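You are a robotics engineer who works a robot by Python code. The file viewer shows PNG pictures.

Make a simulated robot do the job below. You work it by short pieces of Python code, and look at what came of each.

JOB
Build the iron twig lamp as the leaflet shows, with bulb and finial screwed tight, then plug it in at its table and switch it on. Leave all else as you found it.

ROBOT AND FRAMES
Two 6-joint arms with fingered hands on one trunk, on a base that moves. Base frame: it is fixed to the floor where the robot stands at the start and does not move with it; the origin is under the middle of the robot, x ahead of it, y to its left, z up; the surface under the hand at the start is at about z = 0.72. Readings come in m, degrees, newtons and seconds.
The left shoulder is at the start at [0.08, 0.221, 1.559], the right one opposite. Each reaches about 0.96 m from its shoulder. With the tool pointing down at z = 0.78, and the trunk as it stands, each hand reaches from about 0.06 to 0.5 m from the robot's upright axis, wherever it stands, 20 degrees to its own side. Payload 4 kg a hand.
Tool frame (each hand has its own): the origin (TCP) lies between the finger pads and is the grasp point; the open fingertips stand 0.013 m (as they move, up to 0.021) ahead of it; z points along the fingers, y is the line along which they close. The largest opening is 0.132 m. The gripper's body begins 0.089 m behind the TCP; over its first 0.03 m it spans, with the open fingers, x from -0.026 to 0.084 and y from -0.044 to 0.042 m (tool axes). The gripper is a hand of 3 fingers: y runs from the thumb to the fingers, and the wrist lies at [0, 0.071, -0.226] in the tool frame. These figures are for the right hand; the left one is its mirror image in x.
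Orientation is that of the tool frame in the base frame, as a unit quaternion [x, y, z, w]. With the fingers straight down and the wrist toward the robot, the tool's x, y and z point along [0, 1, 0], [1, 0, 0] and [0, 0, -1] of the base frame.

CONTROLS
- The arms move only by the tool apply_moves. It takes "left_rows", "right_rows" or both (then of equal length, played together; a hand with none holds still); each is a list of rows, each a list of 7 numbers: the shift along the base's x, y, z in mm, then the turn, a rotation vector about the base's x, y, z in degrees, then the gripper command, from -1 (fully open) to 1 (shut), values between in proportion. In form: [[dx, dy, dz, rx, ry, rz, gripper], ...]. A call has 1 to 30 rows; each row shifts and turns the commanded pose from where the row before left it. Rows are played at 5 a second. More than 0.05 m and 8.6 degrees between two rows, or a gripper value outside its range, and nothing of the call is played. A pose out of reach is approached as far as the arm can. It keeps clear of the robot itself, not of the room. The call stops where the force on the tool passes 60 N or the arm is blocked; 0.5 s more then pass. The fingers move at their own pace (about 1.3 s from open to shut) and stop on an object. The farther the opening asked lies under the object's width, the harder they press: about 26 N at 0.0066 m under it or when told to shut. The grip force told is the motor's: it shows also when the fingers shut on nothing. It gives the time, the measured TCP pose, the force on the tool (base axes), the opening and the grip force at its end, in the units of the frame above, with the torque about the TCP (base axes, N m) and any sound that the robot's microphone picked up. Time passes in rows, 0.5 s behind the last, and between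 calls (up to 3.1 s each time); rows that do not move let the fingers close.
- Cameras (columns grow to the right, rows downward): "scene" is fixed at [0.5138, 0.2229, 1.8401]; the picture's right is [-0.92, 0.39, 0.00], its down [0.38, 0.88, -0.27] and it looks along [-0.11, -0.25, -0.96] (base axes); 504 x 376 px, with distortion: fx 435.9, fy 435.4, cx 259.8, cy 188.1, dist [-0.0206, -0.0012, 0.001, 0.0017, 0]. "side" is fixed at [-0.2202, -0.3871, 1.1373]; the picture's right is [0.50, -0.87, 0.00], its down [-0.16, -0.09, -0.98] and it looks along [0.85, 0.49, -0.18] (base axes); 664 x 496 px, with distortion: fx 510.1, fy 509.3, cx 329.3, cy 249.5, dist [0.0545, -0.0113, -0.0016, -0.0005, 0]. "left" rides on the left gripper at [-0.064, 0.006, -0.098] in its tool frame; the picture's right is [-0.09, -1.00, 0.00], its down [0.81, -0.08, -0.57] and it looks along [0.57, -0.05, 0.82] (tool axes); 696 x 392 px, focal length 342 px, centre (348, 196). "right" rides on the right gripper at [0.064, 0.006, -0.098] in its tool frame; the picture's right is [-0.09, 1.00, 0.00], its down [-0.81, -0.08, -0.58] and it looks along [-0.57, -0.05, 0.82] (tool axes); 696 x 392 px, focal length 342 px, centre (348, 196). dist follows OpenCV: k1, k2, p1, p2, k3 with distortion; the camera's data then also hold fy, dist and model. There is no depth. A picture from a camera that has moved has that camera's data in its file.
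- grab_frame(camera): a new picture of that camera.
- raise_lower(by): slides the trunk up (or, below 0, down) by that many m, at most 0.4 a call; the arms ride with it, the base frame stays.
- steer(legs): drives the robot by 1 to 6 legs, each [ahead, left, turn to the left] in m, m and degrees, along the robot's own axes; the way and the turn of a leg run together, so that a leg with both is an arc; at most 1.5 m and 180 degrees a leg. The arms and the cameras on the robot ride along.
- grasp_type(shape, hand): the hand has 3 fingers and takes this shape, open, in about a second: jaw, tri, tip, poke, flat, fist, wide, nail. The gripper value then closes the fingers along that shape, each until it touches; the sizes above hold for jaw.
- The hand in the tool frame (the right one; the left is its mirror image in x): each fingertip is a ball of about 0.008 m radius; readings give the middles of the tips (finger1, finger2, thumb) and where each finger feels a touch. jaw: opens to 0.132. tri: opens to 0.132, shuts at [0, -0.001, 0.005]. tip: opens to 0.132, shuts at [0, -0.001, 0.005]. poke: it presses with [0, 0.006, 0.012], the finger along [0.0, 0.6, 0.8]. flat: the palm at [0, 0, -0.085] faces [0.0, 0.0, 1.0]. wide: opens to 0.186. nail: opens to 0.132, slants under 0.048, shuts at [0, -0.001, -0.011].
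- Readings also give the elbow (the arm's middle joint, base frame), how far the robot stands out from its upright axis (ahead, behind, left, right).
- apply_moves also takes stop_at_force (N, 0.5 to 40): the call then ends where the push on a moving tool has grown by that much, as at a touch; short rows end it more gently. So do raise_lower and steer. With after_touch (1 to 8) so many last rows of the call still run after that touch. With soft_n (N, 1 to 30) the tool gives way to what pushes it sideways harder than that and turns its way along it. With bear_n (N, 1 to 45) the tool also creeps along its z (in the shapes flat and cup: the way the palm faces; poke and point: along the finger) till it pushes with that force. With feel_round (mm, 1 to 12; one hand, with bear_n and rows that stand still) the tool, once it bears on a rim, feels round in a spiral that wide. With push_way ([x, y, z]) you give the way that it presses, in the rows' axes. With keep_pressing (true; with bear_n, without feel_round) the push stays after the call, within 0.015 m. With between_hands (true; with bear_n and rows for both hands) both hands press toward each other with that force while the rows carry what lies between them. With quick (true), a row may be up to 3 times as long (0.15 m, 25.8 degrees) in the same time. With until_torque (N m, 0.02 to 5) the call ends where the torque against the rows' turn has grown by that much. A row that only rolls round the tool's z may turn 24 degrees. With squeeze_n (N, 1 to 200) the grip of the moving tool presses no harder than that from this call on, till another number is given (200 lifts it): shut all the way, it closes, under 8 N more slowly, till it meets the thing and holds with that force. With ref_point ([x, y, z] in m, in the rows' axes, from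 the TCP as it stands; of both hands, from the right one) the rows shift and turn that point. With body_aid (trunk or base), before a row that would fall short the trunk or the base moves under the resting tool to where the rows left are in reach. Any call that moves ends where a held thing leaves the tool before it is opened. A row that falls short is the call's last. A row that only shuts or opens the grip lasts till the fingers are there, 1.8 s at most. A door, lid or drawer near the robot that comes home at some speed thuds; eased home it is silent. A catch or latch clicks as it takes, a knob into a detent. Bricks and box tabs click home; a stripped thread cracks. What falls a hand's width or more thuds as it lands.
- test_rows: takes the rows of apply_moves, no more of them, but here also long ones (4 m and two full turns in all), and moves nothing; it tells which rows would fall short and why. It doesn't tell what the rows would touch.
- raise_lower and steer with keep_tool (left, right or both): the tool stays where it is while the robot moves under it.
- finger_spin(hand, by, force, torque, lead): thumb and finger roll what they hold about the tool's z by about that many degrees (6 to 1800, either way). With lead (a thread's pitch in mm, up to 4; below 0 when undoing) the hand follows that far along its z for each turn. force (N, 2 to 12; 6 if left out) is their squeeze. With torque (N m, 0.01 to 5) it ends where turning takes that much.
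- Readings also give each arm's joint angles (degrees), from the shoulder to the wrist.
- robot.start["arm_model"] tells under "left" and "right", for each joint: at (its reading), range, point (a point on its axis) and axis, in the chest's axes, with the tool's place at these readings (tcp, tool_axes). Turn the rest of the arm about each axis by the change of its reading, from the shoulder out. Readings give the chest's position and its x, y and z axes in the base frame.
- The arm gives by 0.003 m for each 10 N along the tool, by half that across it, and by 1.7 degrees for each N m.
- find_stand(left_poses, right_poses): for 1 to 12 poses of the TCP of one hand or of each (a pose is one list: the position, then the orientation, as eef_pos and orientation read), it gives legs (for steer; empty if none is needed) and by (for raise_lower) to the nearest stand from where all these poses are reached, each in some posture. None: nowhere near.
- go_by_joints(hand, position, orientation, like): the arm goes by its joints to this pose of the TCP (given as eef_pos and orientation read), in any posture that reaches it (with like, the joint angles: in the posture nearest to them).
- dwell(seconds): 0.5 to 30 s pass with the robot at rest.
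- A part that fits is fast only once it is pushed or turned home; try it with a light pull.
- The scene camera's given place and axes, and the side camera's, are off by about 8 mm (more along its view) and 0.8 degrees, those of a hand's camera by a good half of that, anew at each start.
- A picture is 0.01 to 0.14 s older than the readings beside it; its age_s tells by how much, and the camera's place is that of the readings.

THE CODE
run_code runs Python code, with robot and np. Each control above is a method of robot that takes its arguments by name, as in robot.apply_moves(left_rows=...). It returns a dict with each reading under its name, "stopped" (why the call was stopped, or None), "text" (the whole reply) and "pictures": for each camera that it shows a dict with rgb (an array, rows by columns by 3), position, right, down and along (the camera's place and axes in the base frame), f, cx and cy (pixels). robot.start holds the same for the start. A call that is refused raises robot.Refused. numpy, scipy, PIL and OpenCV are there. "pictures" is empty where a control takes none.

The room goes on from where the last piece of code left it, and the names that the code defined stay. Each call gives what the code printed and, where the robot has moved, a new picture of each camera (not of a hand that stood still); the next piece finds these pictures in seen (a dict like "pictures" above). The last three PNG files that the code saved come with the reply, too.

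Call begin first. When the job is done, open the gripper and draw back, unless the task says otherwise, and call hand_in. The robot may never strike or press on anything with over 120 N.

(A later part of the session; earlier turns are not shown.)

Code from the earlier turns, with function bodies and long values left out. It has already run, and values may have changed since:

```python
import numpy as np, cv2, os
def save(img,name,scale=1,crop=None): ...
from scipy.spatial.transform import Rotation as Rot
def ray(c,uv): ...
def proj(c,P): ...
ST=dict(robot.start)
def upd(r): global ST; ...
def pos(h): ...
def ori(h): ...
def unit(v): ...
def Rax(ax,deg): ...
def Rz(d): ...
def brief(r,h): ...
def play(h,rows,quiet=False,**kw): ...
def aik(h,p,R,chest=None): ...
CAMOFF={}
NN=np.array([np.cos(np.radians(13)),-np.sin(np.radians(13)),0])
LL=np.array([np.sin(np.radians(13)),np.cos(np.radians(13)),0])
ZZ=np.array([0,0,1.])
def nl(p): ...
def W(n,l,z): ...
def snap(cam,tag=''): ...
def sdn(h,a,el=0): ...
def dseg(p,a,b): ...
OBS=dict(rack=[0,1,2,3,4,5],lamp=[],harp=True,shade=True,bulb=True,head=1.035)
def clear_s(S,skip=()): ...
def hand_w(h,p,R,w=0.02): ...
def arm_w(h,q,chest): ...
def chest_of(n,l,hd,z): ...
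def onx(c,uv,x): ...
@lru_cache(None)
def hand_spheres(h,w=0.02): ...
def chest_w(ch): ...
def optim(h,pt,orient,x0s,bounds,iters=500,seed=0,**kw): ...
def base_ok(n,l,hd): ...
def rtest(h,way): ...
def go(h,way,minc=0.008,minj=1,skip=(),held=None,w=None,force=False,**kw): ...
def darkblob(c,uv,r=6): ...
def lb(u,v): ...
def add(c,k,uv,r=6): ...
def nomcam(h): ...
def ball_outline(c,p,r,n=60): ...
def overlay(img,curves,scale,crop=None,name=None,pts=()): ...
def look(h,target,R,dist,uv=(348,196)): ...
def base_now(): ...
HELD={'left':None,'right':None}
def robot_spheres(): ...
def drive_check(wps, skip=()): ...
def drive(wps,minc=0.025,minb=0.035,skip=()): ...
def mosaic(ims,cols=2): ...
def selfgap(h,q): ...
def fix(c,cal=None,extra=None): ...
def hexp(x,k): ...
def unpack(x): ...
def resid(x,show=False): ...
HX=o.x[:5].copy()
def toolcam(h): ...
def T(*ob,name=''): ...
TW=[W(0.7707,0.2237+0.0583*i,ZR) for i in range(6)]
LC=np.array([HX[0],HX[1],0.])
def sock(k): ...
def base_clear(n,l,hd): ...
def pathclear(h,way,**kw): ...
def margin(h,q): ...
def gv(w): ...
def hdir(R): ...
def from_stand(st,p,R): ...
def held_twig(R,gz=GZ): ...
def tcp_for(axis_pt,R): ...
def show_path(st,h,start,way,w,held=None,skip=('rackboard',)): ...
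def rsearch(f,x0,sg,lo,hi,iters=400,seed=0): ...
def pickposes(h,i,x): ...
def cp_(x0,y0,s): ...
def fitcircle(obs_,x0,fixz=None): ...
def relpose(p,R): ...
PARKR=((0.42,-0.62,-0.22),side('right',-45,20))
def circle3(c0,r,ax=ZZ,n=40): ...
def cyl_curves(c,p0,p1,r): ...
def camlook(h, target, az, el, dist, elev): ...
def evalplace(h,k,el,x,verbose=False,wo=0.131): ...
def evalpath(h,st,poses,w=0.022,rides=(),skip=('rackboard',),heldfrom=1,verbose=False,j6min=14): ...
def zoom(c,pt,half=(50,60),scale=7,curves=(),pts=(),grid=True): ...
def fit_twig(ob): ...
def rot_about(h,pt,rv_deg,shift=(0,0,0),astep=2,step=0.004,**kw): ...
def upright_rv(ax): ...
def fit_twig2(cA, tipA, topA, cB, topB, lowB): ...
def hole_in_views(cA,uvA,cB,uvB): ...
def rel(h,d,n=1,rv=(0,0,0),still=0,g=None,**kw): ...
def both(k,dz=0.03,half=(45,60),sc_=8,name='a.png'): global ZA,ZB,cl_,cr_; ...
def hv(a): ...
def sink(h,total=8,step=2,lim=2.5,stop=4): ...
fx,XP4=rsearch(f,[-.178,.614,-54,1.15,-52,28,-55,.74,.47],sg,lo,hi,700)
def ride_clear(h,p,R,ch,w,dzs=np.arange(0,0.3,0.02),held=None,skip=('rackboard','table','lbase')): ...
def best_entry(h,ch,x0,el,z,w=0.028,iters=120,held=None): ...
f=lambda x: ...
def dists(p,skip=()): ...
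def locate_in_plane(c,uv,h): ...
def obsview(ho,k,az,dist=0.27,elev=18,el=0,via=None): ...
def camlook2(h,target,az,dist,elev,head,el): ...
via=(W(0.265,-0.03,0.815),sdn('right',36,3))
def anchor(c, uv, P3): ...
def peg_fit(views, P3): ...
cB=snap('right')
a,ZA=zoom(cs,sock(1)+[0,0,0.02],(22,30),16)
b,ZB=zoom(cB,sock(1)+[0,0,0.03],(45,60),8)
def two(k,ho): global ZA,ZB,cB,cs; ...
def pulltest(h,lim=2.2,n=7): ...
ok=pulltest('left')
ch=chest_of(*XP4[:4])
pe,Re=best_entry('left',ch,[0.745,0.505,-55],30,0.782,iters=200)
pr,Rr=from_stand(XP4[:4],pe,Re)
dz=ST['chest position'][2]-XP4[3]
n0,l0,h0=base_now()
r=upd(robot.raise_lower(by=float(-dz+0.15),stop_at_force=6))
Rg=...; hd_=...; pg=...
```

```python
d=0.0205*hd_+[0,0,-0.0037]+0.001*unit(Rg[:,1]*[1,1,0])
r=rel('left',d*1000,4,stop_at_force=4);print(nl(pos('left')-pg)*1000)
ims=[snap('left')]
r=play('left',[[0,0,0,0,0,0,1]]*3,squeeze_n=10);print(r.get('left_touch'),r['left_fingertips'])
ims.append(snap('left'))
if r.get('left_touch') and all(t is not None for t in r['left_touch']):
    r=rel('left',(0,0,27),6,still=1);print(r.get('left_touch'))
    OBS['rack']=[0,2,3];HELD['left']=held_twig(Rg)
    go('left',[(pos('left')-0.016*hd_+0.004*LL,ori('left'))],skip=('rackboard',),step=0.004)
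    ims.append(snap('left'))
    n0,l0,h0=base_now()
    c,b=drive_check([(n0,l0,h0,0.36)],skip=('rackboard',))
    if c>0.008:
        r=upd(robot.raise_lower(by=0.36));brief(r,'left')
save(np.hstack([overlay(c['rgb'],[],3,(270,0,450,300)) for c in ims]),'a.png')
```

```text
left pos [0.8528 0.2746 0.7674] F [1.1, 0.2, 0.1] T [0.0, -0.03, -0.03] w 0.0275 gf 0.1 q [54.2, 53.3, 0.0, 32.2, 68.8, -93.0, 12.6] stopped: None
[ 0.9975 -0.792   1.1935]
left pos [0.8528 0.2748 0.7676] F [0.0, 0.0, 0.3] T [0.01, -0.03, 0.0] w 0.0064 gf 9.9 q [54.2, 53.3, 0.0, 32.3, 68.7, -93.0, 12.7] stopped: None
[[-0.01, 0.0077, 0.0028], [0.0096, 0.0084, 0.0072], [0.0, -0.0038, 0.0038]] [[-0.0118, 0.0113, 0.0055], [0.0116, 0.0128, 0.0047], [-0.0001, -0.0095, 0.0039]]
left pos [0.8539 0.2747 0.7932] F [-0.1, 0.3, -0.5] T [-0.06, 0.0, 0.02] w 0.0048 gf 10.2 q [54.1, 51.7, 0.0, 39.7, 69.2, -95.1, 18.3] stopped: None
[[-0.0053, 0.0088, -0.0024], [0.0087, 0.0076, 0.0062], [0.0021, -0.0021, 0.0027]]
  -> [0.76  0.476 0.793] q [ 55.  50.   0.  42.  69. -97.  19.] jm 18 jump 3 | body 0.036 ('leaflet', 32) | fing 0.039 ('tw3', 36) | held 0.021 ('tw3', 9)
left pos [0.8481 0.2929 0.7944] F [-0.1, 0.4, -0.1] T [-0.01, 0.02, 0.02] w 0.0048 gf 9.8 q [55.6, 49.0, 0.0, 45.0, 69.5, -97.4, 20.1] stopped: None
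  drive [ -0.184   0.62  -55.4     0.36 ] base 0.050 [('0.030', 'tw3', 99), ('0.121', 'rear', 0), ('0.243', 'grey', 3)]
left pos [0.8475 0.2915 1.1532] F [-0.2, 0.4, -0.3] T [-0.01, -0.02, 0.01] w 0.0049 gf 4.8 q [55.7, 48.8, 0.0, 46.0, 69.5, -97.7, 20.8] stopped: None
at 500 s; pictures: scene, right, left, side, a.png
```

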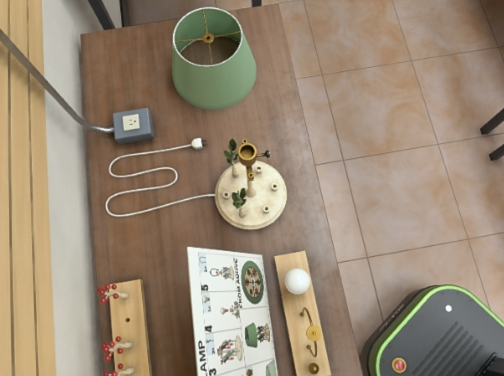

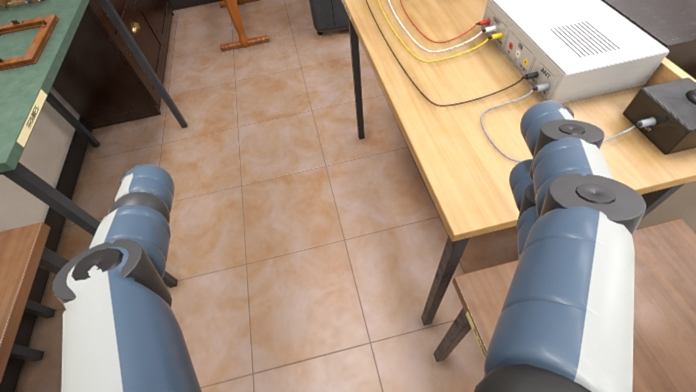

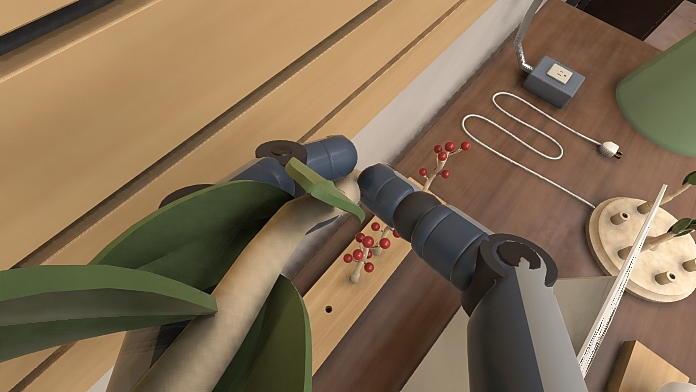

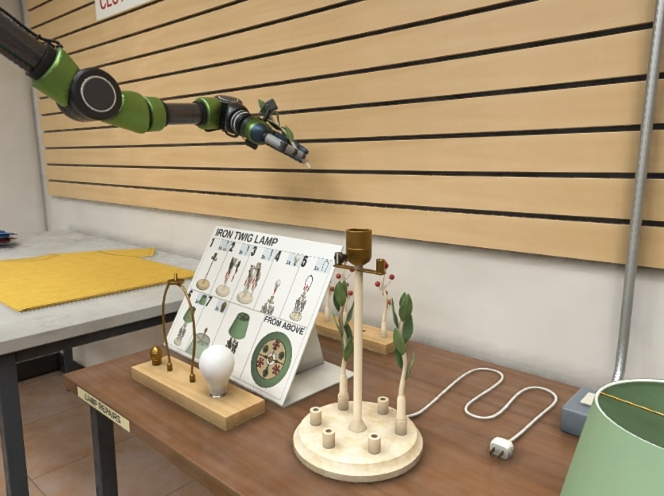

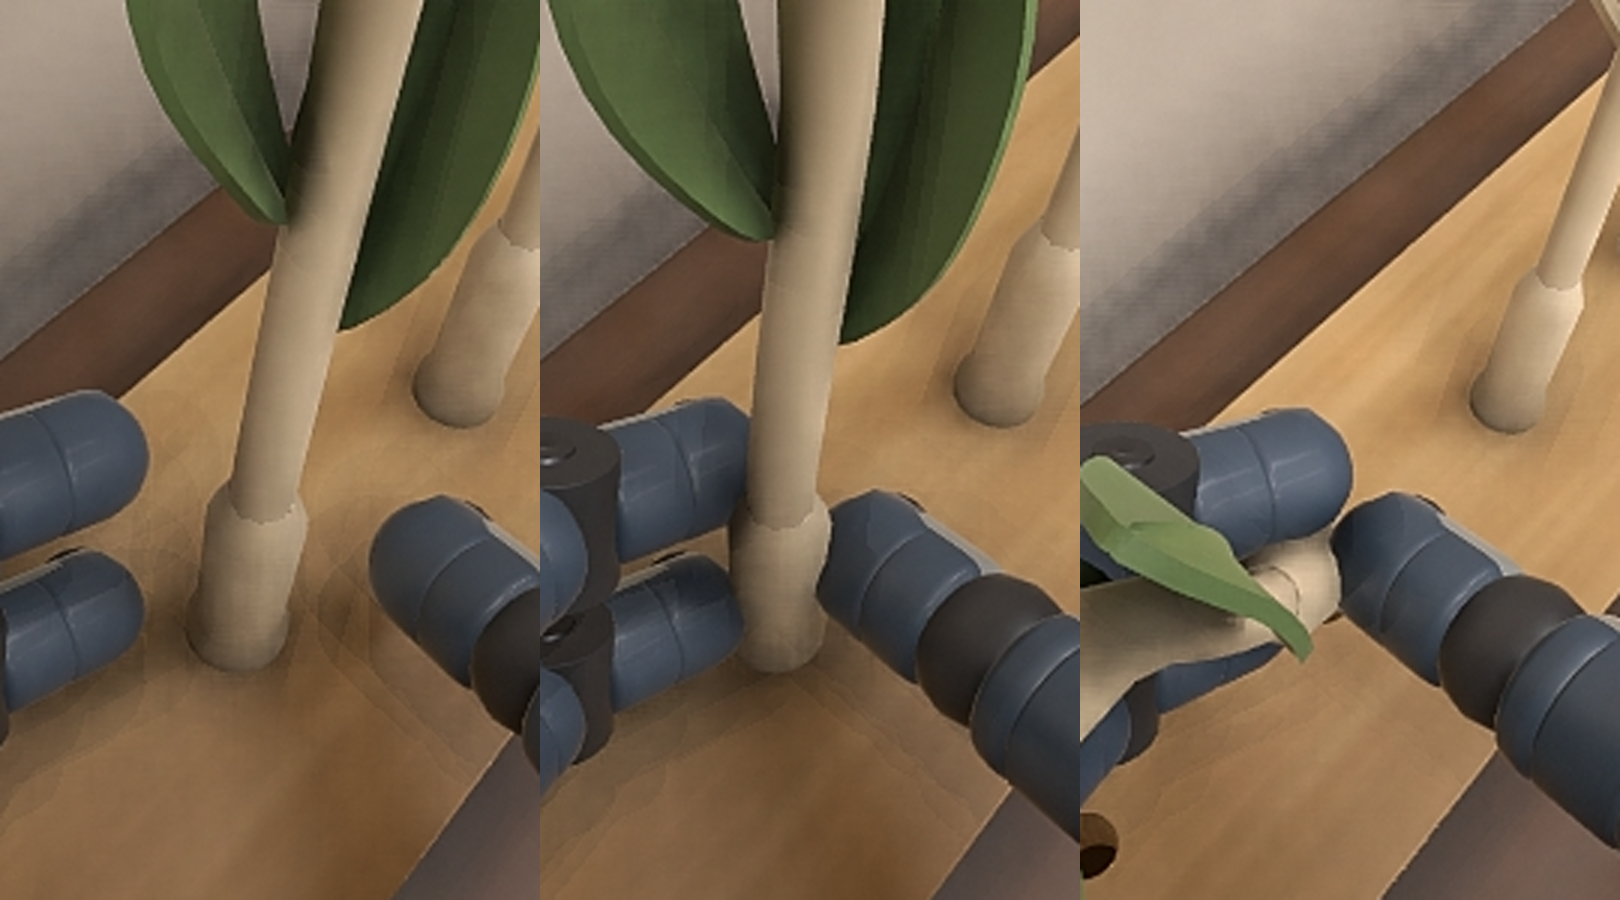

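```python
import inspect
print(pos('left'),pos('right'),base_now())
print(ST.keys())
```

```text
[0.8475 0.2915 1.1532] [-0.4596  0.0228  1.269 ] (np.float64(-0.1839858341574172), np.float64(0.6200028248559835), -55.400000000000006)
dict_keys(['stopped', 'text', 'clock', 'left_eef_pos', 'left_orientation', 'left_contact_force', 'left_torque', 'left_width', 'left_grasp_force', 'left_shape', 'left_fingertips', 'left_joint angles', 'left_elbow', 'right_eef_pos', 'right_orientation', 'right_contact_force', 'right_torque', 'right_width', 'right_grasp_force', 'right_shape', 'right_fingertips', 'right_joint angles', 'right_elbow', 'trunk travel left (down, up)', 'robot x, y, heading', 'stands out', 'chest position', 'chest axes', 'pictures', 'arm_model', 'left_mean force', 'right_mean force', "left joints allow a turn about the tool's z of", "right joints allow a turn about the tool's z of", 'left hand out of reach, approached as far as the arm can', 'right_touch', 'stopped in row 4 (right hand)', 'heard', 'left_touch'])
at 500 s; pictures: none, as the robot has not moved
```

```python
cl=snap('left'); cs=snap('scene'); cd=snap('side')
save(cl['rgb'],'a.png',scale=2)
save(cs['rgb'],'b.png',scale=2)
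save(cd['rgb'],'c.png',scale=2)
print(ST['left_width'],ST['left_grasp_force'],ST['left_touch'],ST['left_fingertips'])
print(ST['left_joint angles'])
```

```text
0.0049 4.8 [None, [0.0076, 0.0068, 0.0059], [0.0021, -0.0029, 0.004]] [[-0.0127, 0.0078, 0.0033], [0.0125, 0.0127, 0.0051], [-0.0008, -0.0086, 0.0036]]
[55.7, 48.8, 0.0, 46.0, 69.5, -97.7, 20.8]
at 500 s; pictures: a.png, b.png, c.png
```

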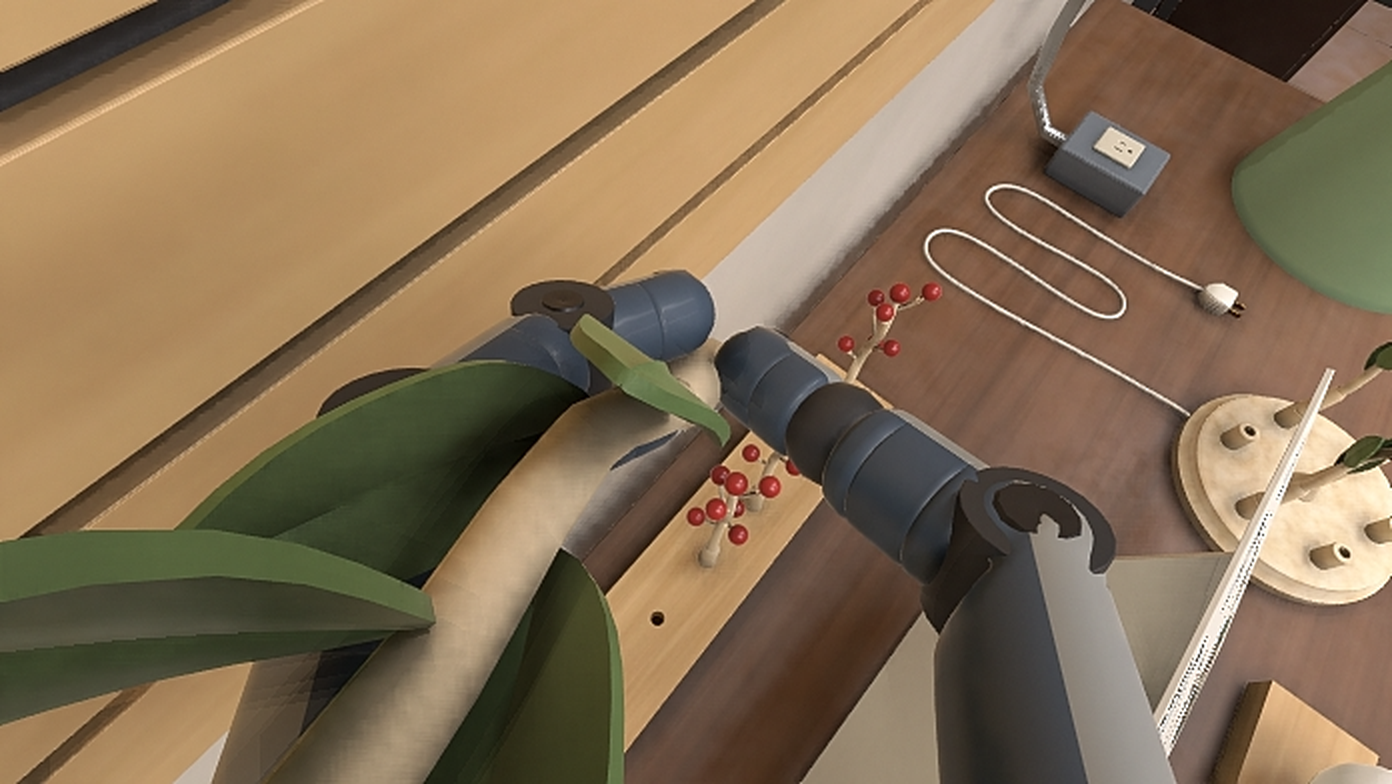

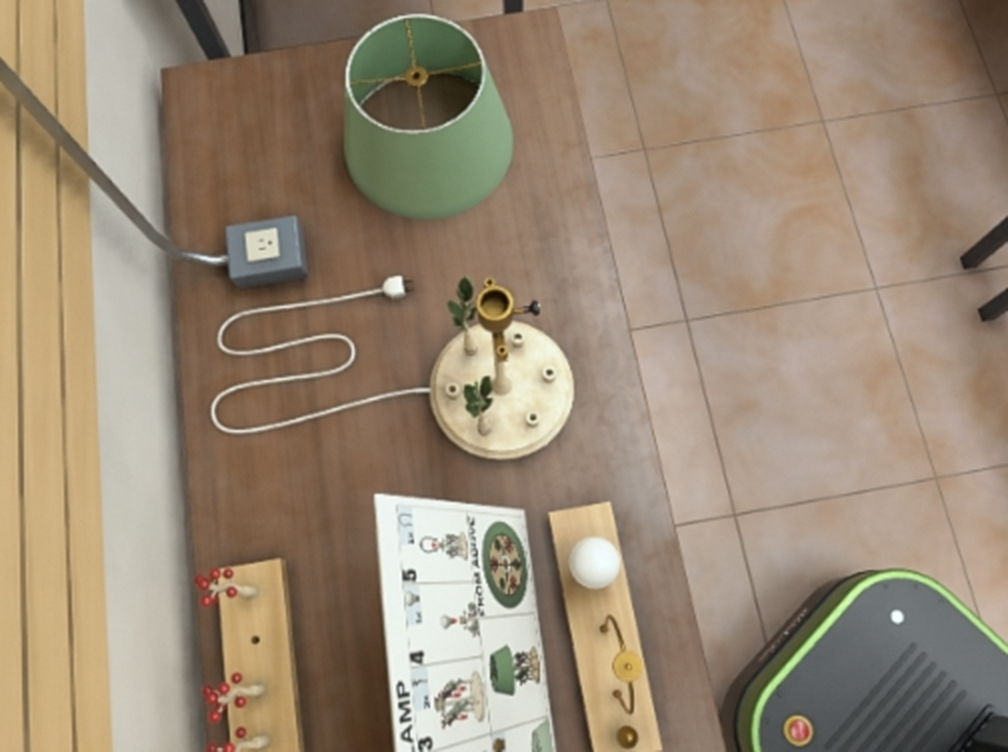

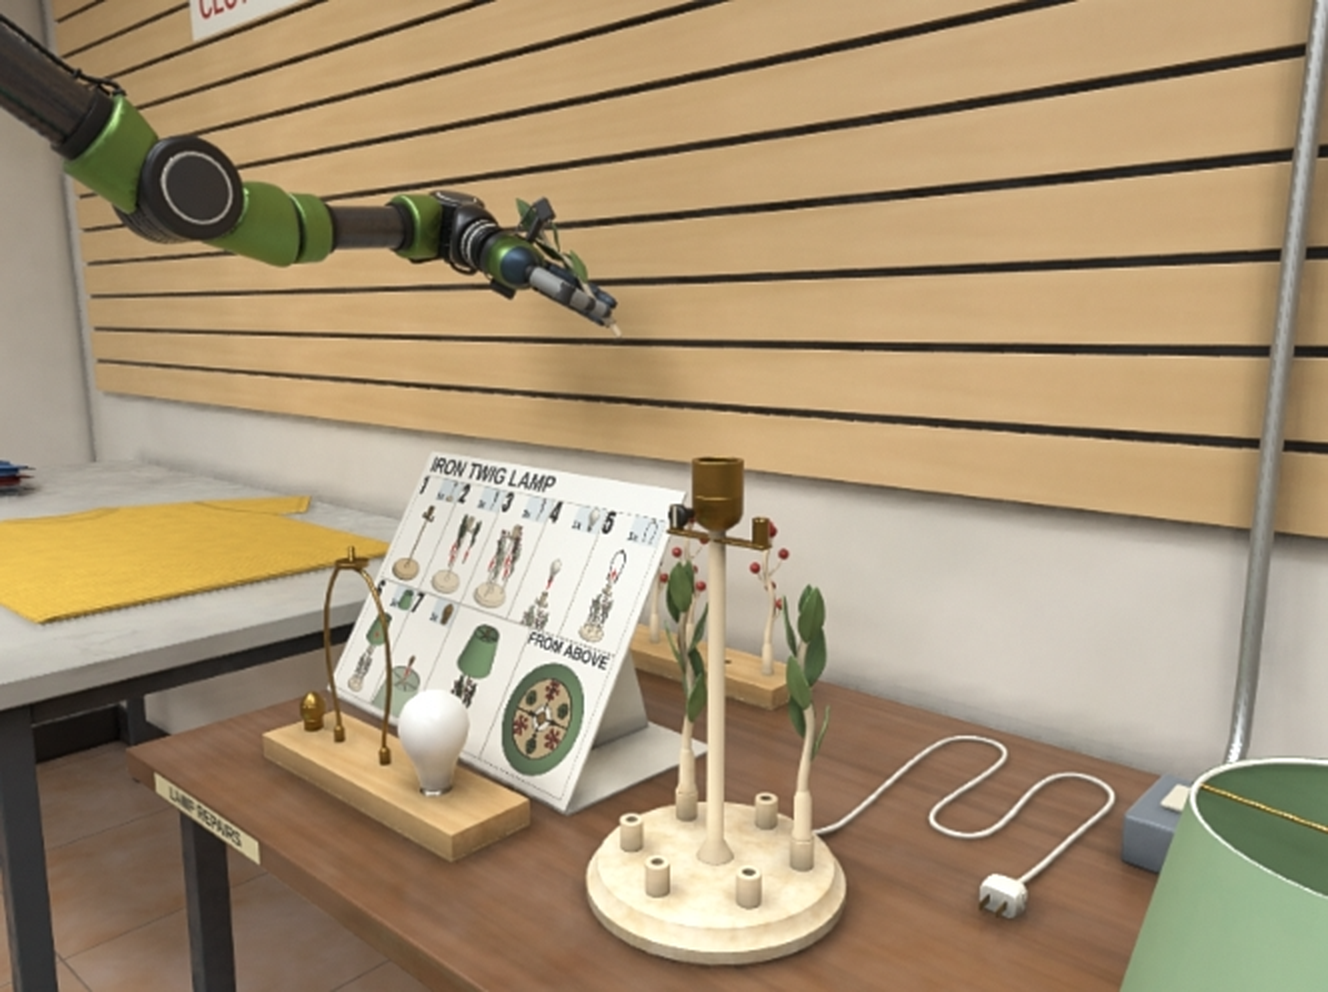

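```python
cdf=fix(cd); clf=fix(cl)
P=pos('left'); R=ori('left')
print(type(R))
im,f2=zoom(cdf,P+np.array([0,0,0.04]),half=(55,55),scale=9)
save(im,'a.png')
print(proj(cdf,P))
print(OBS, HELD)
```

```text
<class 'numpy.ndarray'>
crop origin 240 84 scale 9
[299.9099 152.7421]
{'rack': [0, 2, 3], 'lamp': [5, 1], 'harp': True, 'shade': True, 'bulb': True, 'head': 1.043, 'other': None, 'lharp': False, 'lshade': False} {'left': array([[ 0.0336,  0.    ,  0.0228,  0.006 ],
       [ 0.0247,  0.    ,  0.0181,  0.006 ],
       [ 0.0159,  0.    ,  0.0135,  0.006 ],
       [ 0.0071,  0.    ,  0.0088,  0.006 ],
       [-0.0018,  0.    ,  0.0041,  0.006 ],
       [-0.0106,  0.    , -0.0006,  0.006 ],
       [-0.0194,  0.    , -0.0053,  0.006 ],
       [-0.0283,  0.    , -0.01  ,  0.006 ],
       [-0.0371,  0.    , -0.0147,  0.006 ],
       [-0.0503,  0.    , -0.0218,  0.019 ],
       [-0.0592,  0.    , -0.0265,  0.019 ],
       [-0.068 ,  0.    , -0.0311,  0.019 ],
       [-0.0768,  0.    , -0.0358,  0.019 ],
       [-0.0856,  0.    , -0.0405,  0.019 ],
       [-0.0945,  0.    , -0.0452,  0.019 ],
       [-0.1033,  0.    , -0.0499,  0.019 ],
       [-0.1121,  0.    , -0.0546,  0.019 ],
       [-0.121 ,  0.    , -0.0593,  0.019 ],
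       [-0.1298,  0.    , -0.064 ,  0.019 ]]), 'right': None}
at 500 s; pictures: a.png
```

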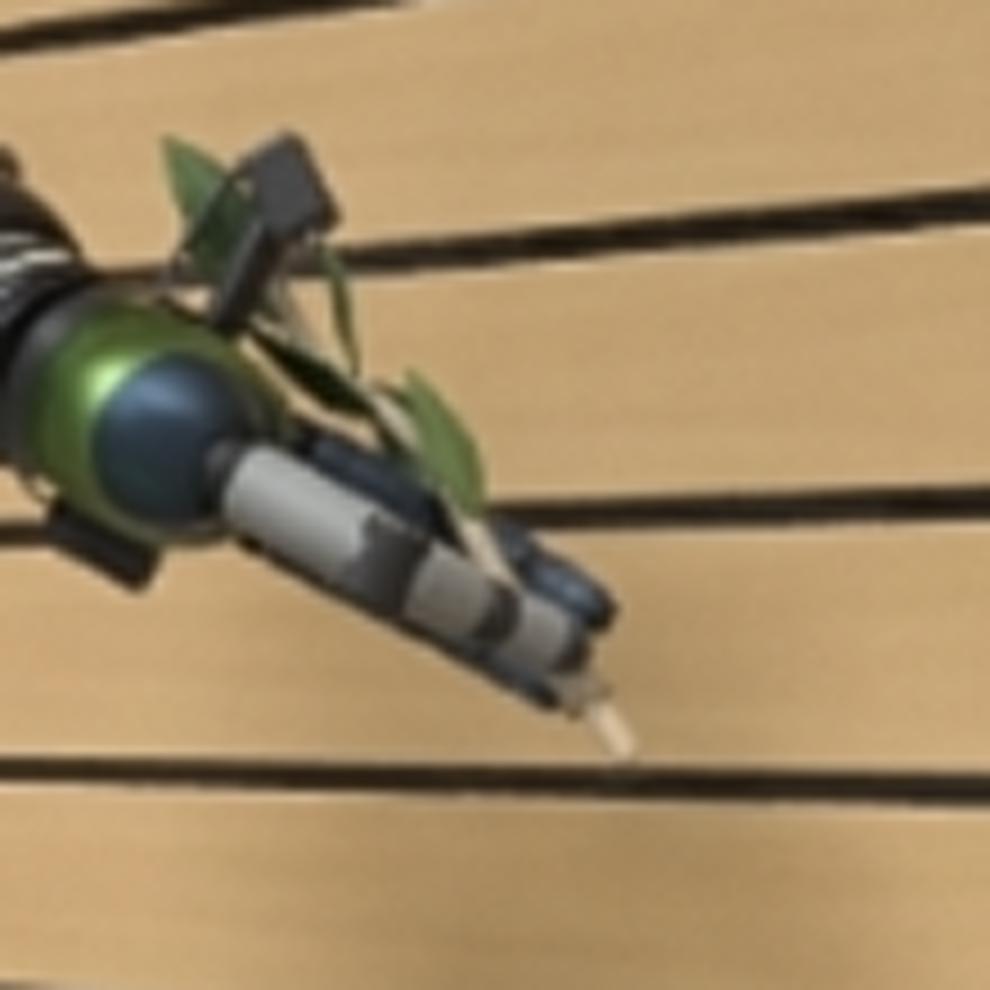

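```python
def planeN(c,a,b):
    ra=ray(c,a); rb=ray(c,b)
    ra=ra[1] if isinstance(ra,tuple) else ra
    rb=rb[1] if isinstance(rb,tuple) else rb
    n=np.cross(ra,rb); return n/np.linalg.norm(n)
n1=planeN(cdf,f2(630,755),f2(455,505))
n2=planeN(clf,(700/2,372/2),(380/2,760/2))
ax=np.cross(n1,n2); ax/=np.linalg.norm(ax); ax*=np.sign(ax[2])
print('axis world',ax,'tool',R.T@ax)
G=P+R@np.array([0.0045,0.003,0.005])
print(proj(cdf,G), f2(630,755))
for s in np.arange(0.02,0.05,0.004): print(round(s,3),proj(cdf,G-s*ax))
print(proj(cdf,G+0.17*ax),f2(170,140))
AXT=R.T@ax
```

```text
axis world [-0.1113  0.5916  0.7985] tool [-0.4351  0.1435 -0.8888]
[301.0678 155.3965] (309.55555555555554, 167.44444444444446)
0.02 [305.7472 162.0799]
0.024 [306.6835 163.4169]
0.028 [307.6199 164.7541]
0.032 [308.5565 166.0914]
0.036 [309.4931 167.4288]
0.04 [310.43   168.7664]
0.044 [311.3669 170.1041]
0.048 [312.3041 171.4419]
[261.3771  98.6448] (258.44444444444446, 99.11111111111111)
at 500 s; pictures: none, as the robot has not moved
```

```python
GT=np.array([0.0045,0.003,0.005])
def R_upright(h,a,axt):
    R0=sdn(h,a,60); v=R0@axt
    R1=Rot.from_rotvec(upright_rv(v),degrees=True).as_matrix()@R0
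    # heading of tool z -> a
    hz=np.degrees(np.arctan2(R1[:,2]@LL,R1[:,2]@NN))
    return Rz(a-hz)@R1
def held_ax(axt,G=GT,gz=0.019):
    return np.array([[*(G+axt*(s-gz)),0.006] for s in np.arange(-0.015,0.07,0.01)]+[[*(G+axt*(s-gz)),0.019] for s in np.arange(0.08,0.175,0.01)])
HELD['left']=held_ax(AXT)
def evalplace3(h,k,x,axt,verbose=False,wo=0.131):
    st=x[:4];a,az,dist,elev,head,elo=x[4:10];ho='left' if h=='right' else 'right'
    if not base_ok(*st[:3]): return -1+base_clear(*st[:3])
    ch=chest_of(*st);R=R_upright(h,a,axt);pg=sock(k)+[0,0,0.019]-R@GT
    po,Ro=camlook2(ho,sock(k),az,dist,elev,head,elo)
    s=[q for q in aik(ho,po,Ro,ch) if q[5]<0]
    if not s: return -0.9
    qo=s[0];So=np.vstack([hand_w(ho,po,Ro,wo),arm_w(ho,qo,ch)]);co=clear_s(So)
    OBS['other']=So
    try: f=evalpath(h,st,[(pg,R),(pg+[0,0,.03],R),(pg-0.03*hdir(R)+[0,0,.04],R)],w=0.04,skip=('lbase',),heldfrom=0,verbose=verbose,j6min=20)
    finally: OBS['other']=None
    cpos=po+Ro@CAMOFF[ho][0];vis=dseg(np.array([LC+[0,0,.77]]),cpos*[1,1,0]+[0,0,.77],sock(k)*[1,1,0]+[0,0,.77])[0]
    for kk in OBS['lamp']: vis=min(vis,dseg(np.array([sock(kk)]),cpos*[1,1,0]+[0,0,HX[2]],sock(k))[0])
    if verbose: print('   observer',np.round(nl(po),3),np.round(qo),co,'vis %.3f'%vis)
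    ang=abs(np.sin(np.radians(43-az)))
    return min(f,co[0]+0.005,margin(ho,qo)*0.003,(qo[3]-12)*0.003,vis*2)+0.01*ang-0.02*dist-0.0002*elev+0.05*min(co[0],.05)+0.00005*min(margin(ho,qo),30)-0.0003*max(0,abs(az-head)-22)
lo=[-0.4,-0.3,-60,1.15,-100,-30,0.2,12,-40,-5];hi=[0.1,0.4,60,1.5,60,130,0.35,35,130,20]
sg=[.03,.04,8,.03,10,10,.02,3,10,4]
import time
for seed,x0 in enumerate([[-0.21,0,-15,1.33,-40,90,0.27,20,90,0],[-0.15,0,0,1.3,-20,90,0.27,20,90,0],[-0.21,0,-15,1.33,-50,0,0.275,22,22,5]]):
    t=time.time();fx,x=rsearch(lambda x:evalplace3('left',3,x,AXT),x0,sg,lo,hi,iters=450,seed=seed)
    print(fx,np.round(x,3),time.time()-t);evalplace3('left',3,x,AXT,True)
```

```text
0.05027546736958447 [ -0.369  -0.03   -4.652   1.372 -38.033  -2.809   0.254  22.276  17.45    5.123] 18.055611610412598
    [0.355 0.011 0.793] 0 q [ -2.  45.   0.  28.  38. -87.  24.] fing 0.020 stem body 0.042 ('stem', 3) held 0.038 ('stem', 9)
    [0.355 0.011 0.823] 0 q [ -2.  41.   0.  41.  38. -94.  29.] fing 0.020 stem body 0.042 ('stem', 3) held 0.022 ('head', 18)
    [0.331 0.029 0.833] 0 q [  -0.   34.    0.   55.   38. -100.   33.] fing 0.045 other body 0.042 ('head', 3) held 0.032 ('head', 18)
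   observer [0.208 0.059 0.791] [-34.   8.   0.  54. 127. -36. -41.] (0.050591823769239826, 'table', 18) vis 0.064
0.0373057814992064 [ -0.128  -0.165  -6.328   1.395 -12.649  72.742   0.245  22.485  51.327   4.79 ] 22.644689559936523
    [0.357 0.01  0.793] 0 q [ 15.  -9.   0. 103.  39. -96.  45.] fing 0.026 stem body 0.032 ('stem', 3) held 0.036 ('stem', 9)
    [0.357 0.01  0.823] 0 q [  15.   -9.    0.  108.   40. -100.   48.] fing 0.026 stem body 0.032 ('stem', 3) held 0.021 ('head', 18)
    [0.328 0.017 0.833] 0 q [  17.  -13.    0.  113.   40. -103.   47.] fing 0.056 other body 0.041 ('head', 3) held 0.033 ('head', 18)
   observer [ 0.343 -0.125  0.789] [-15.   5.   0.  52.  91. -82. -30.] (0.035956887875530356, 'table', 65) vis 0.064
0.05382427837619462 [ -0.204   0.139 -25.227   1.381 -39.222 -26.181   0.225  18.709 -40.     -5.   ] 16.529939651489258
    [0.355 0.011 0.793] 0 q [ -2.   6.   0.  89.  39. -91.  52.] fing 0.020 stem body 0.042 ('stem', 3) held 0.038 ('stem', 12)
    [0.355 0.011 0.823] 0 q [ -2.   6.   0.  94.  40. -95.  56.] fing 0.020 stem body 0.042 ('head', 3) held 0.022 ('head', 18)
    [0.332 0.03  0.833] 0 q [ -1.   2.   0. 100.  40. -98.  56.] fing 0.047 stem body 0.042 ('head', 3) held 0.031 ('head', 18)
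   observer [0.249 0.047 0.784] [ -67.   14.    0.   33. -130.  -60. -127.] (0.04558408377658994, 'table', 50) vis 0.064
at 500 s; pictures: none, as the robot has not moved
```

```python
for n_ in (-0.37,-0.34,-0.31,-0.28):
    fx,x=rsearch(lambda y:evalplace3('left',3,[n_,*y],AXT),[-0.03,-4.652,1.372,-38.033,-2.809,0.254,22.276,17.45,5.123],sg[1:],lo[1:],hi[1:],iters=150,seed=1)
    print(n_,round(fx,4),np.round(x,3))
h0=base_now()[2]
drive_check([(-0.27,0.55,h0,0),(-0.27,0.55,-10,0),(-0.31,0.0,-10,0)])
```

```text
-0.37 0.051 [ -0.021  -6.061   1.372 -39.046  -4.999   0.252  21.558  16.433   2.538]
-0.34 0.0495 [ -0.033  -3.857   1.376 -35.113  -2.99    0.257  20.481  18.941   1.841]
-0.31 0.0511 [  0.023  -2.854   1.39  -38.893  -5.745   0.244  20.789  16.578  -0.677]
-0.28 0.0509 [  0.038  -8.368   1.399 -37.913  -3.629   0.233  21.592  18.037  -2.264]
  drive [ -0.27   0.55 -55.4    0.  ] base 0.072 [('0.069', 'wall', 19), ('0.173', 'rear', 77), ('0.403', 'rear', 3)]
  drive [ -0.27   0.55 -10.     0.  ] base 0.077 [('0.127', 'wall', 16), ('0.181', 'rear', 77), ('0.404', 'rear', 3)]
  drive [ -0.31   0.   -10.     0.  ] base 0.092 [('0.165', 'leaflet', 90), ('0.309', 'green', 36), ('0.376', 'rear', 3)]
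at 500 s; pictures: none, as the robot has not moved
```

```python
drive([(-0.27,0.55,h0,0),(-0.27,0.55,-8.4,0)])
print(ST['left_width'],ST['left_grasp_force'],ST['left_touch'])
drive([(-0.28,0.038,-8.4,0)])
print(ST['left_width'],ST['left_grasp_force'],ST['left_touch'],nl(pos('left')))
```

```text
drive [ -0.27   0.55 -55.4    0.  ] base 0.072 [('0.069', 'wall', 19), ('0.173', 'rear', 77), ('0.403', 'rear', 3)]
  drive [-0.27  0.55 -8.4   0.  ] base 0.077 [('0.127', 'wall', 16), ('0.181', 'rear', 77), ('0.404', 'rear', 3)]
base [-0.271  0.549 -8.5  ] chest z 1.4879
0.0049 5.0 [None, [0.0075, 0.008, 0.0058], [0.0016, -0.0027, 0.0044]]
  drive [-0.28   0.038 -8.4    0.   ] base 0.094 [('0.164', 'leaflet', 90), ('0.305', 'green', 18), ('0.399', 'rear', 3)]
base [-0.275  0.036 -8.8  ] chest z 1.4885
0.0049 4.6 [None, [0.0085, 0.0081, 0.006], [0.0018, -0.0032, 0.0041]] [0.4709 0.631  1.1519]
at 508 s; pictures: scene, right, left, side
```

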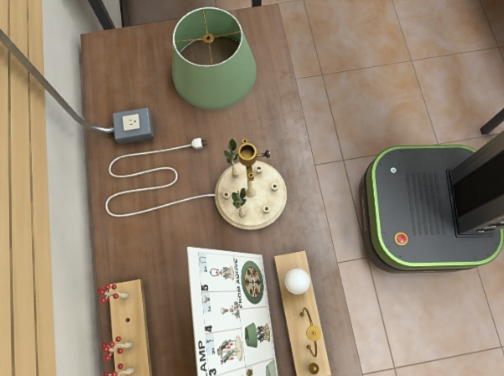

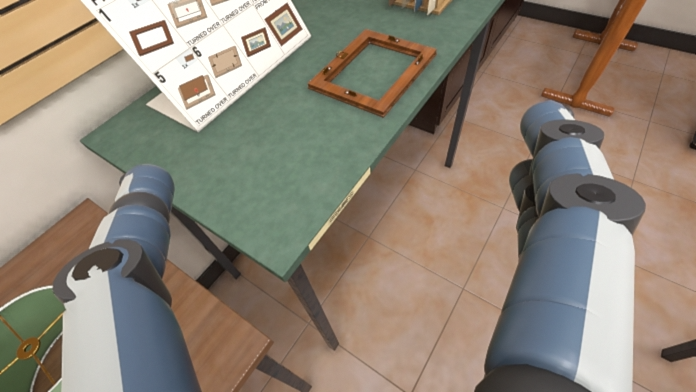

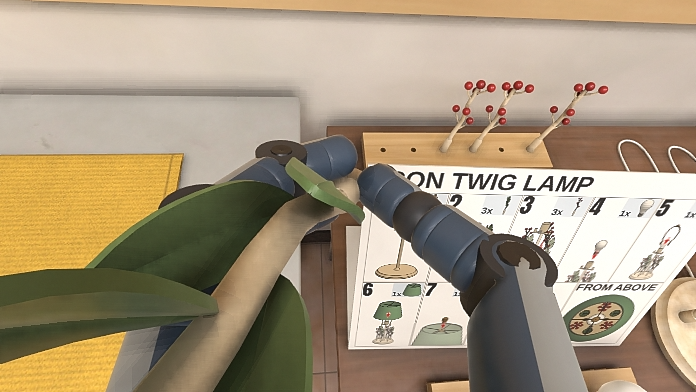

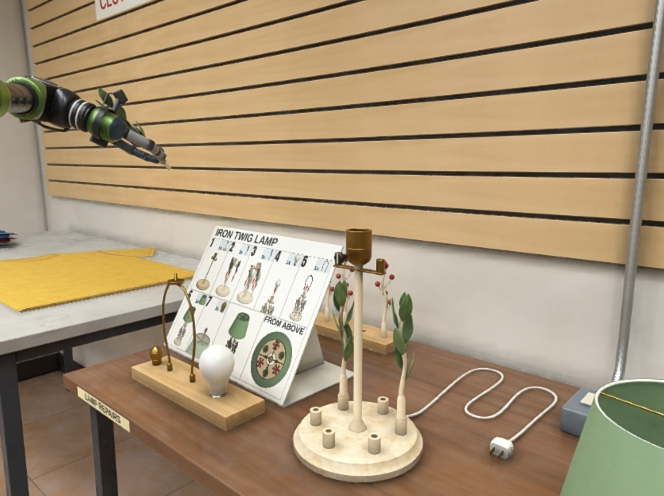

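```python
Rup=R_upright('left',-38,AXT)
def lean_back(Rup,axt,deg):
    # pitch the hand up so that the twig leans onto the hand
    d=hdir(Rup); return Rax(np.cross(d,ZZ),deg)@Rup
R1=lean_back(Rup,AXT,25); print(nl(R1@AXT))
drive([(*base_now(),-0.09)])
go('left',[(W(0.30,0.10,1.02),R1)],step=0.012,astep=1.5)
print(ST['left_width'],ST['left_grasp_force'],ST['left_touch'])
go('left',[(W(0.31,0.04,0.86),R1)],step=0.01,astep=1.5)
print(ST['left_width'],ST['left_grasp_force'],ST['left_touch'])
```

```text
[-0.333   0.2602  0.9063]
  drive [-0.2747  0.0359 -8.8    -0.09  ] base 0.147 [('0.102', 'leaflet', 90), ('0.220', 'green', 18), ('0.344', 'rear', 3)]
base [-0.275  0.036 -8.8  ] chest z 1.3976
  -> [0.3  0.1  1.02] q [  10.    5.    0.  117.   56. -110.   40.] jm 2 jump 4 | body 0.137 ('harp', 1) | fing 0.086 ('harp', 0) | held 0.075 ('harp', 0)
left pos [0.3135 0.0268 1.0205] F [-0.5, -0.4, -0.6] T [0.01, 0.0, 0.02] w 0.0046 gf 6.9 q [10.1, 4.4, 0.0, 117.8, 56.0, -110.3, 40.7] stopped: None
0.0046 6.9 [[-0.0056, 0.0055, -0.0008], [0.008, 0.007, 0.0062], [0.0015, -0.0026, 0.0043]]
  -> [0.31 0.04 0.86] q [  2.   2.   0.  93.  51. -87.  23.] jm 6 jump 2 | body 0.092 ('head', 3) | fing 0.075 ('head', 16) | held 0.055 ('lbase', 0)
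left pos [ 0.3107 -0.0308  0.8607] F [0.3, 0.3, -0.3] T [-0.01, -0.04, 0.01] w 0.0046 gf 7.2 q [1.7, 1.0, 0.0, 94.2, 50.6, -87.3, 23.3] stopped: None
0.0046 7.2 [[-0.0057, 0.0059, -0.001], [0.0082, 0.0075, 0.0061], [0.0018, -0.003, 0.0037]]
at 525 s; pictures: scene, right, left, side
```

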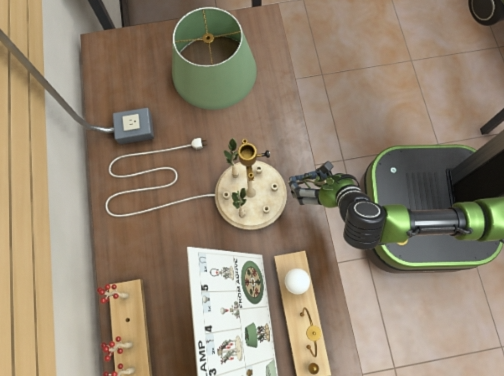

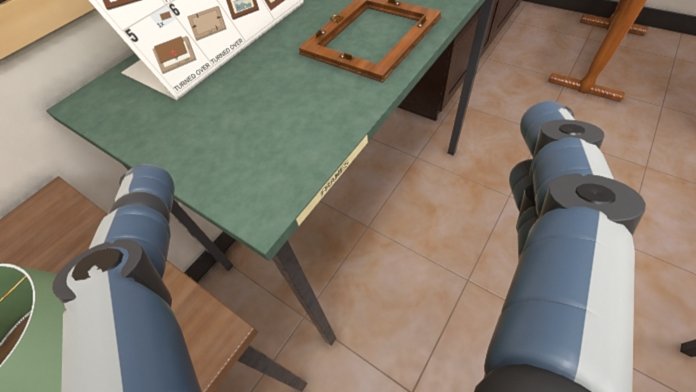

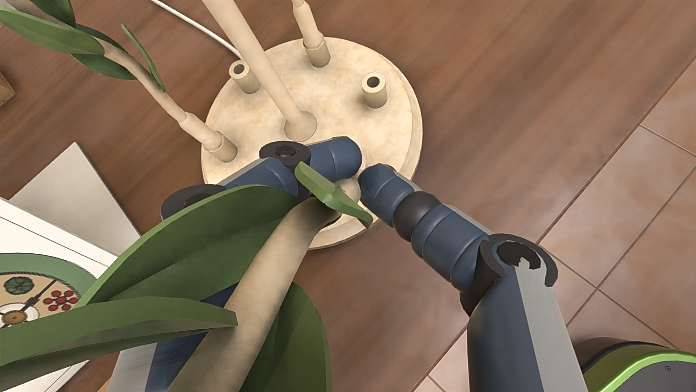

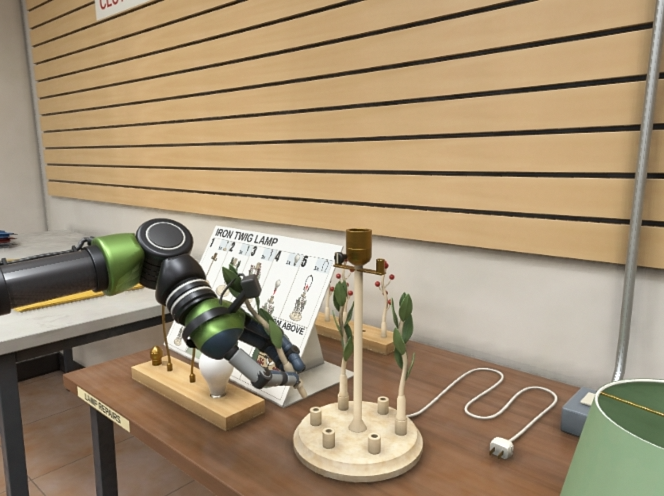

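```python
R2=lean_back(Rup,AXT,4)
pg=sock(3)+[0,0,0.019]-R2@GT
go('left',[(pg+[0,0,0.035]-0.015*hdir(R2),R2)],step=0.005,astep=1.0)
print(ST['left_width'],ST['left_grasp_force'],ST['left_touch'])
po,Ro=camlook2('right',sock(3),-4,0.233,21,18,-2)
print(nl(po),nl(pos('right')))
pathclear('right',[(W(0.12,-0.25,0.95),sdn('right',0,10)),(po+[0,0,0.01]-0.04*NN,Ro),(po,Ro)])
```

```text
-> [0.343 0.02  0.828] q [ -4.  17.   0.  76.  41. -96.  39.] jm 19 jump 3 | body 0.043 ('head', 3) | fing 0.043 ('lbase', 0) | held 0.014 ('lbase', 0)
left pos [ 0.3391 -0.0581  0.8275] F [0.4, -0.7, -0.9] T [-0.03, -0.01, 0.0] w 0.0046 gf 7.1 q [-4.1, 16.4, 0.0, 77.5, 40.7, -96.4, 39.4] stopped: None
0.0046 7.1 [[-0.0061, 0.0067, -0.0003], [0.0074, 0.0074, 0.0061], [0.0018, -0.0021, 0.0038]]
[0.2335 0.0664 0.7905] [ 0.0448 -0.6417  1.1792]
  -> [ 0.12 -0.25  0.95] q [ 35. -30.   0. 116.  83. -83.   3.] jm -3 jump 2 | body 0.238 ('green', 0) | fing 0.146 ('green', 18) 
  -> [0.194 0.066 0.8  ] q [-37.  -4.   0.  59. 136. -46. -57.] jm -4 jump 4 | body 0.127 ('table', 0) | fing 0.060 ('other', 0) 
  -> [0.234 0.066 0.79 ] q [-33.   3.   0.  48. 134. -51. -57.] jm 25 jump 4 | body 0.088 ('table', 0) | fing 0.036 ('other', 0)
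at 531 s; pictures: scene, left, side
```

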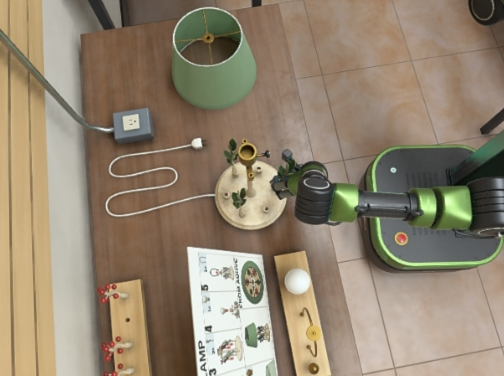

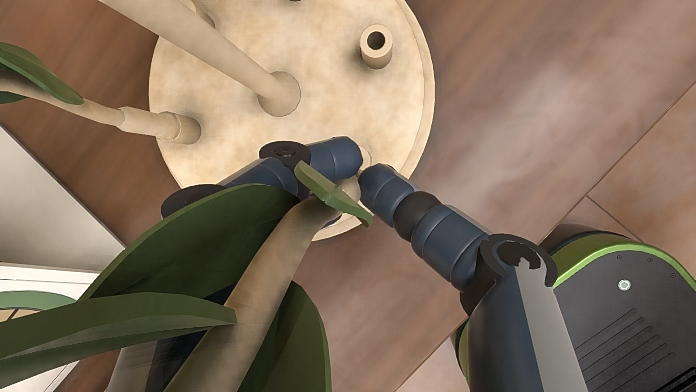

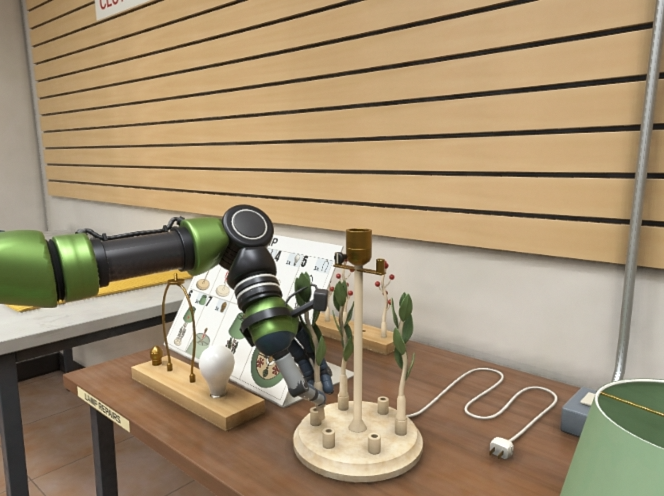

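```python
way=[(W(0.24,-0.30,1.03),sdn('right',-5,10)),(W(0.20,-0.10,0.84),sdn('right',10,0)),(po+[0,0,0.005]-0.03*NN,Ro),(po,Ro)]
go('right',way,minc=0.02,step=0.025,astep=5)
two(3,'right')
```

```text
-> [ 0.24 -0.3   1.03] q [ 23. -13.   0. 117.  76. -70.  24.] jm 12 jump 1 | body 0.241 ('green', 0) | fing 0.163 ('green', 18) 
  -> [ 0.2  -0.1   0.84] q [ -5. -16.   0.  79. 108. -58. -32.] jm 8 jump 3 | body 0.151 ('table', 0) | fing 0.085 ('other', 36) 
  -> [0.204 0.066 0.795] q [-36.  -2.   0.  56. 136. -48. -57.] jm 12 jump 2 | body 0.116 ('table', 0) | fing 0.054 ('other', 0) 
  -> [0.234 0.066 0.79 ] q [-33.   3.   0.  48. 134. -51. -57.] jm 27 jump 4 | body 0.088 ('table', 0) | fing 0.036 ('other', 0) 
right pos [0.2411 0.0127 0.7909] F [-0.9, -0.4, 1.0] T [-0.02, 0.0, 0.0] w 0.1318 gf 0.2 q [-33.1, 2.6, 0.0, 48.8, 134.5, -50.9, -57.7] stopped: None
crop origin 306 386 scale 16
crop origin 442 5 scale 8
at 541 s; pictures: scene, right, side, a.png
```

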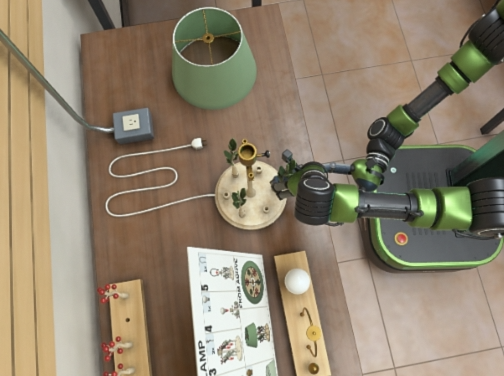

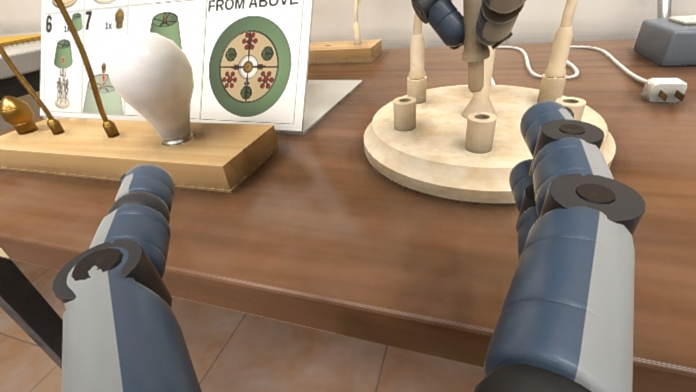

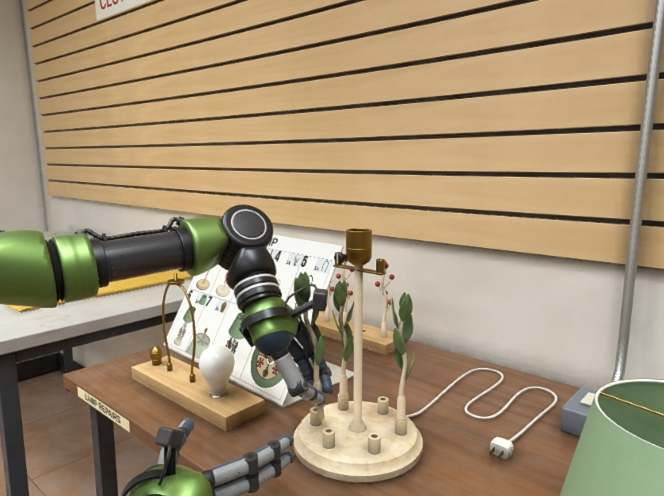

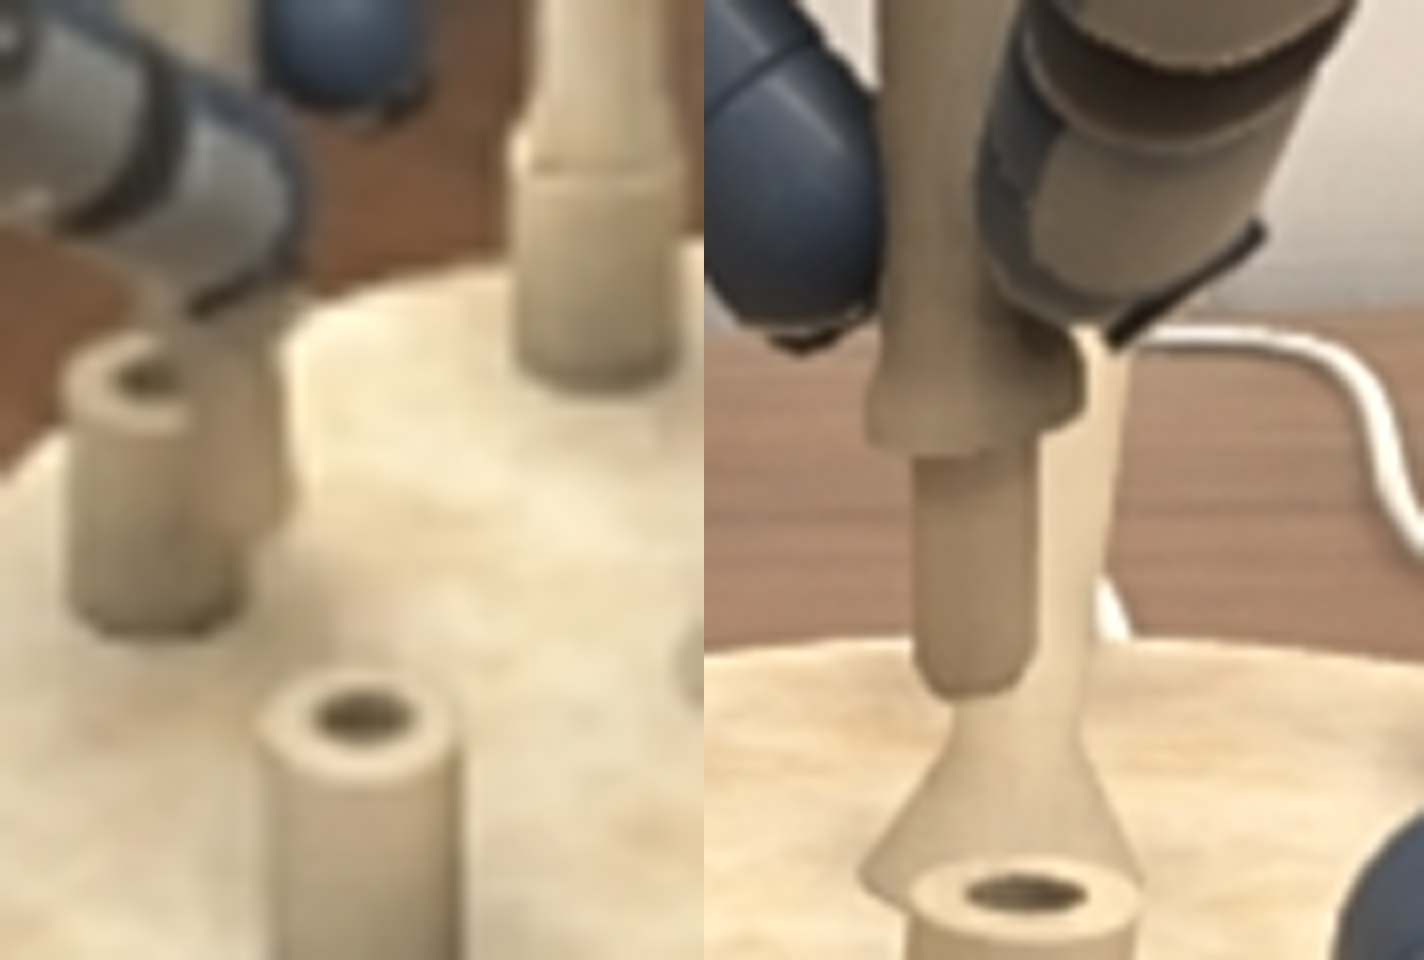

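```python
tip,ax=peg_fit([(cs,ZA(362,717),ZA(244,540),ZA(198,30)),(cB,ZB(1027-704,893),ZB(975-704,688),ZB(976-704,400))],sock(3))
print(nl(tip),nl(pos('left')+ori('left')@GT), ori('left').T@ax, AXT)
```

```text
tip-hole nl mm [-9.1  5.5 18.7] [0.0005, 0.0005] lean [-1.1  5.5]
[0.348  0.0201 0.7862] [0.3468 0.0245 0.821 ] [-0.4072  0.1989 -0.8914] [-0.4351  0.1435 -0.8888]
at 541 s; pictures: none, as the robot has not moved
```

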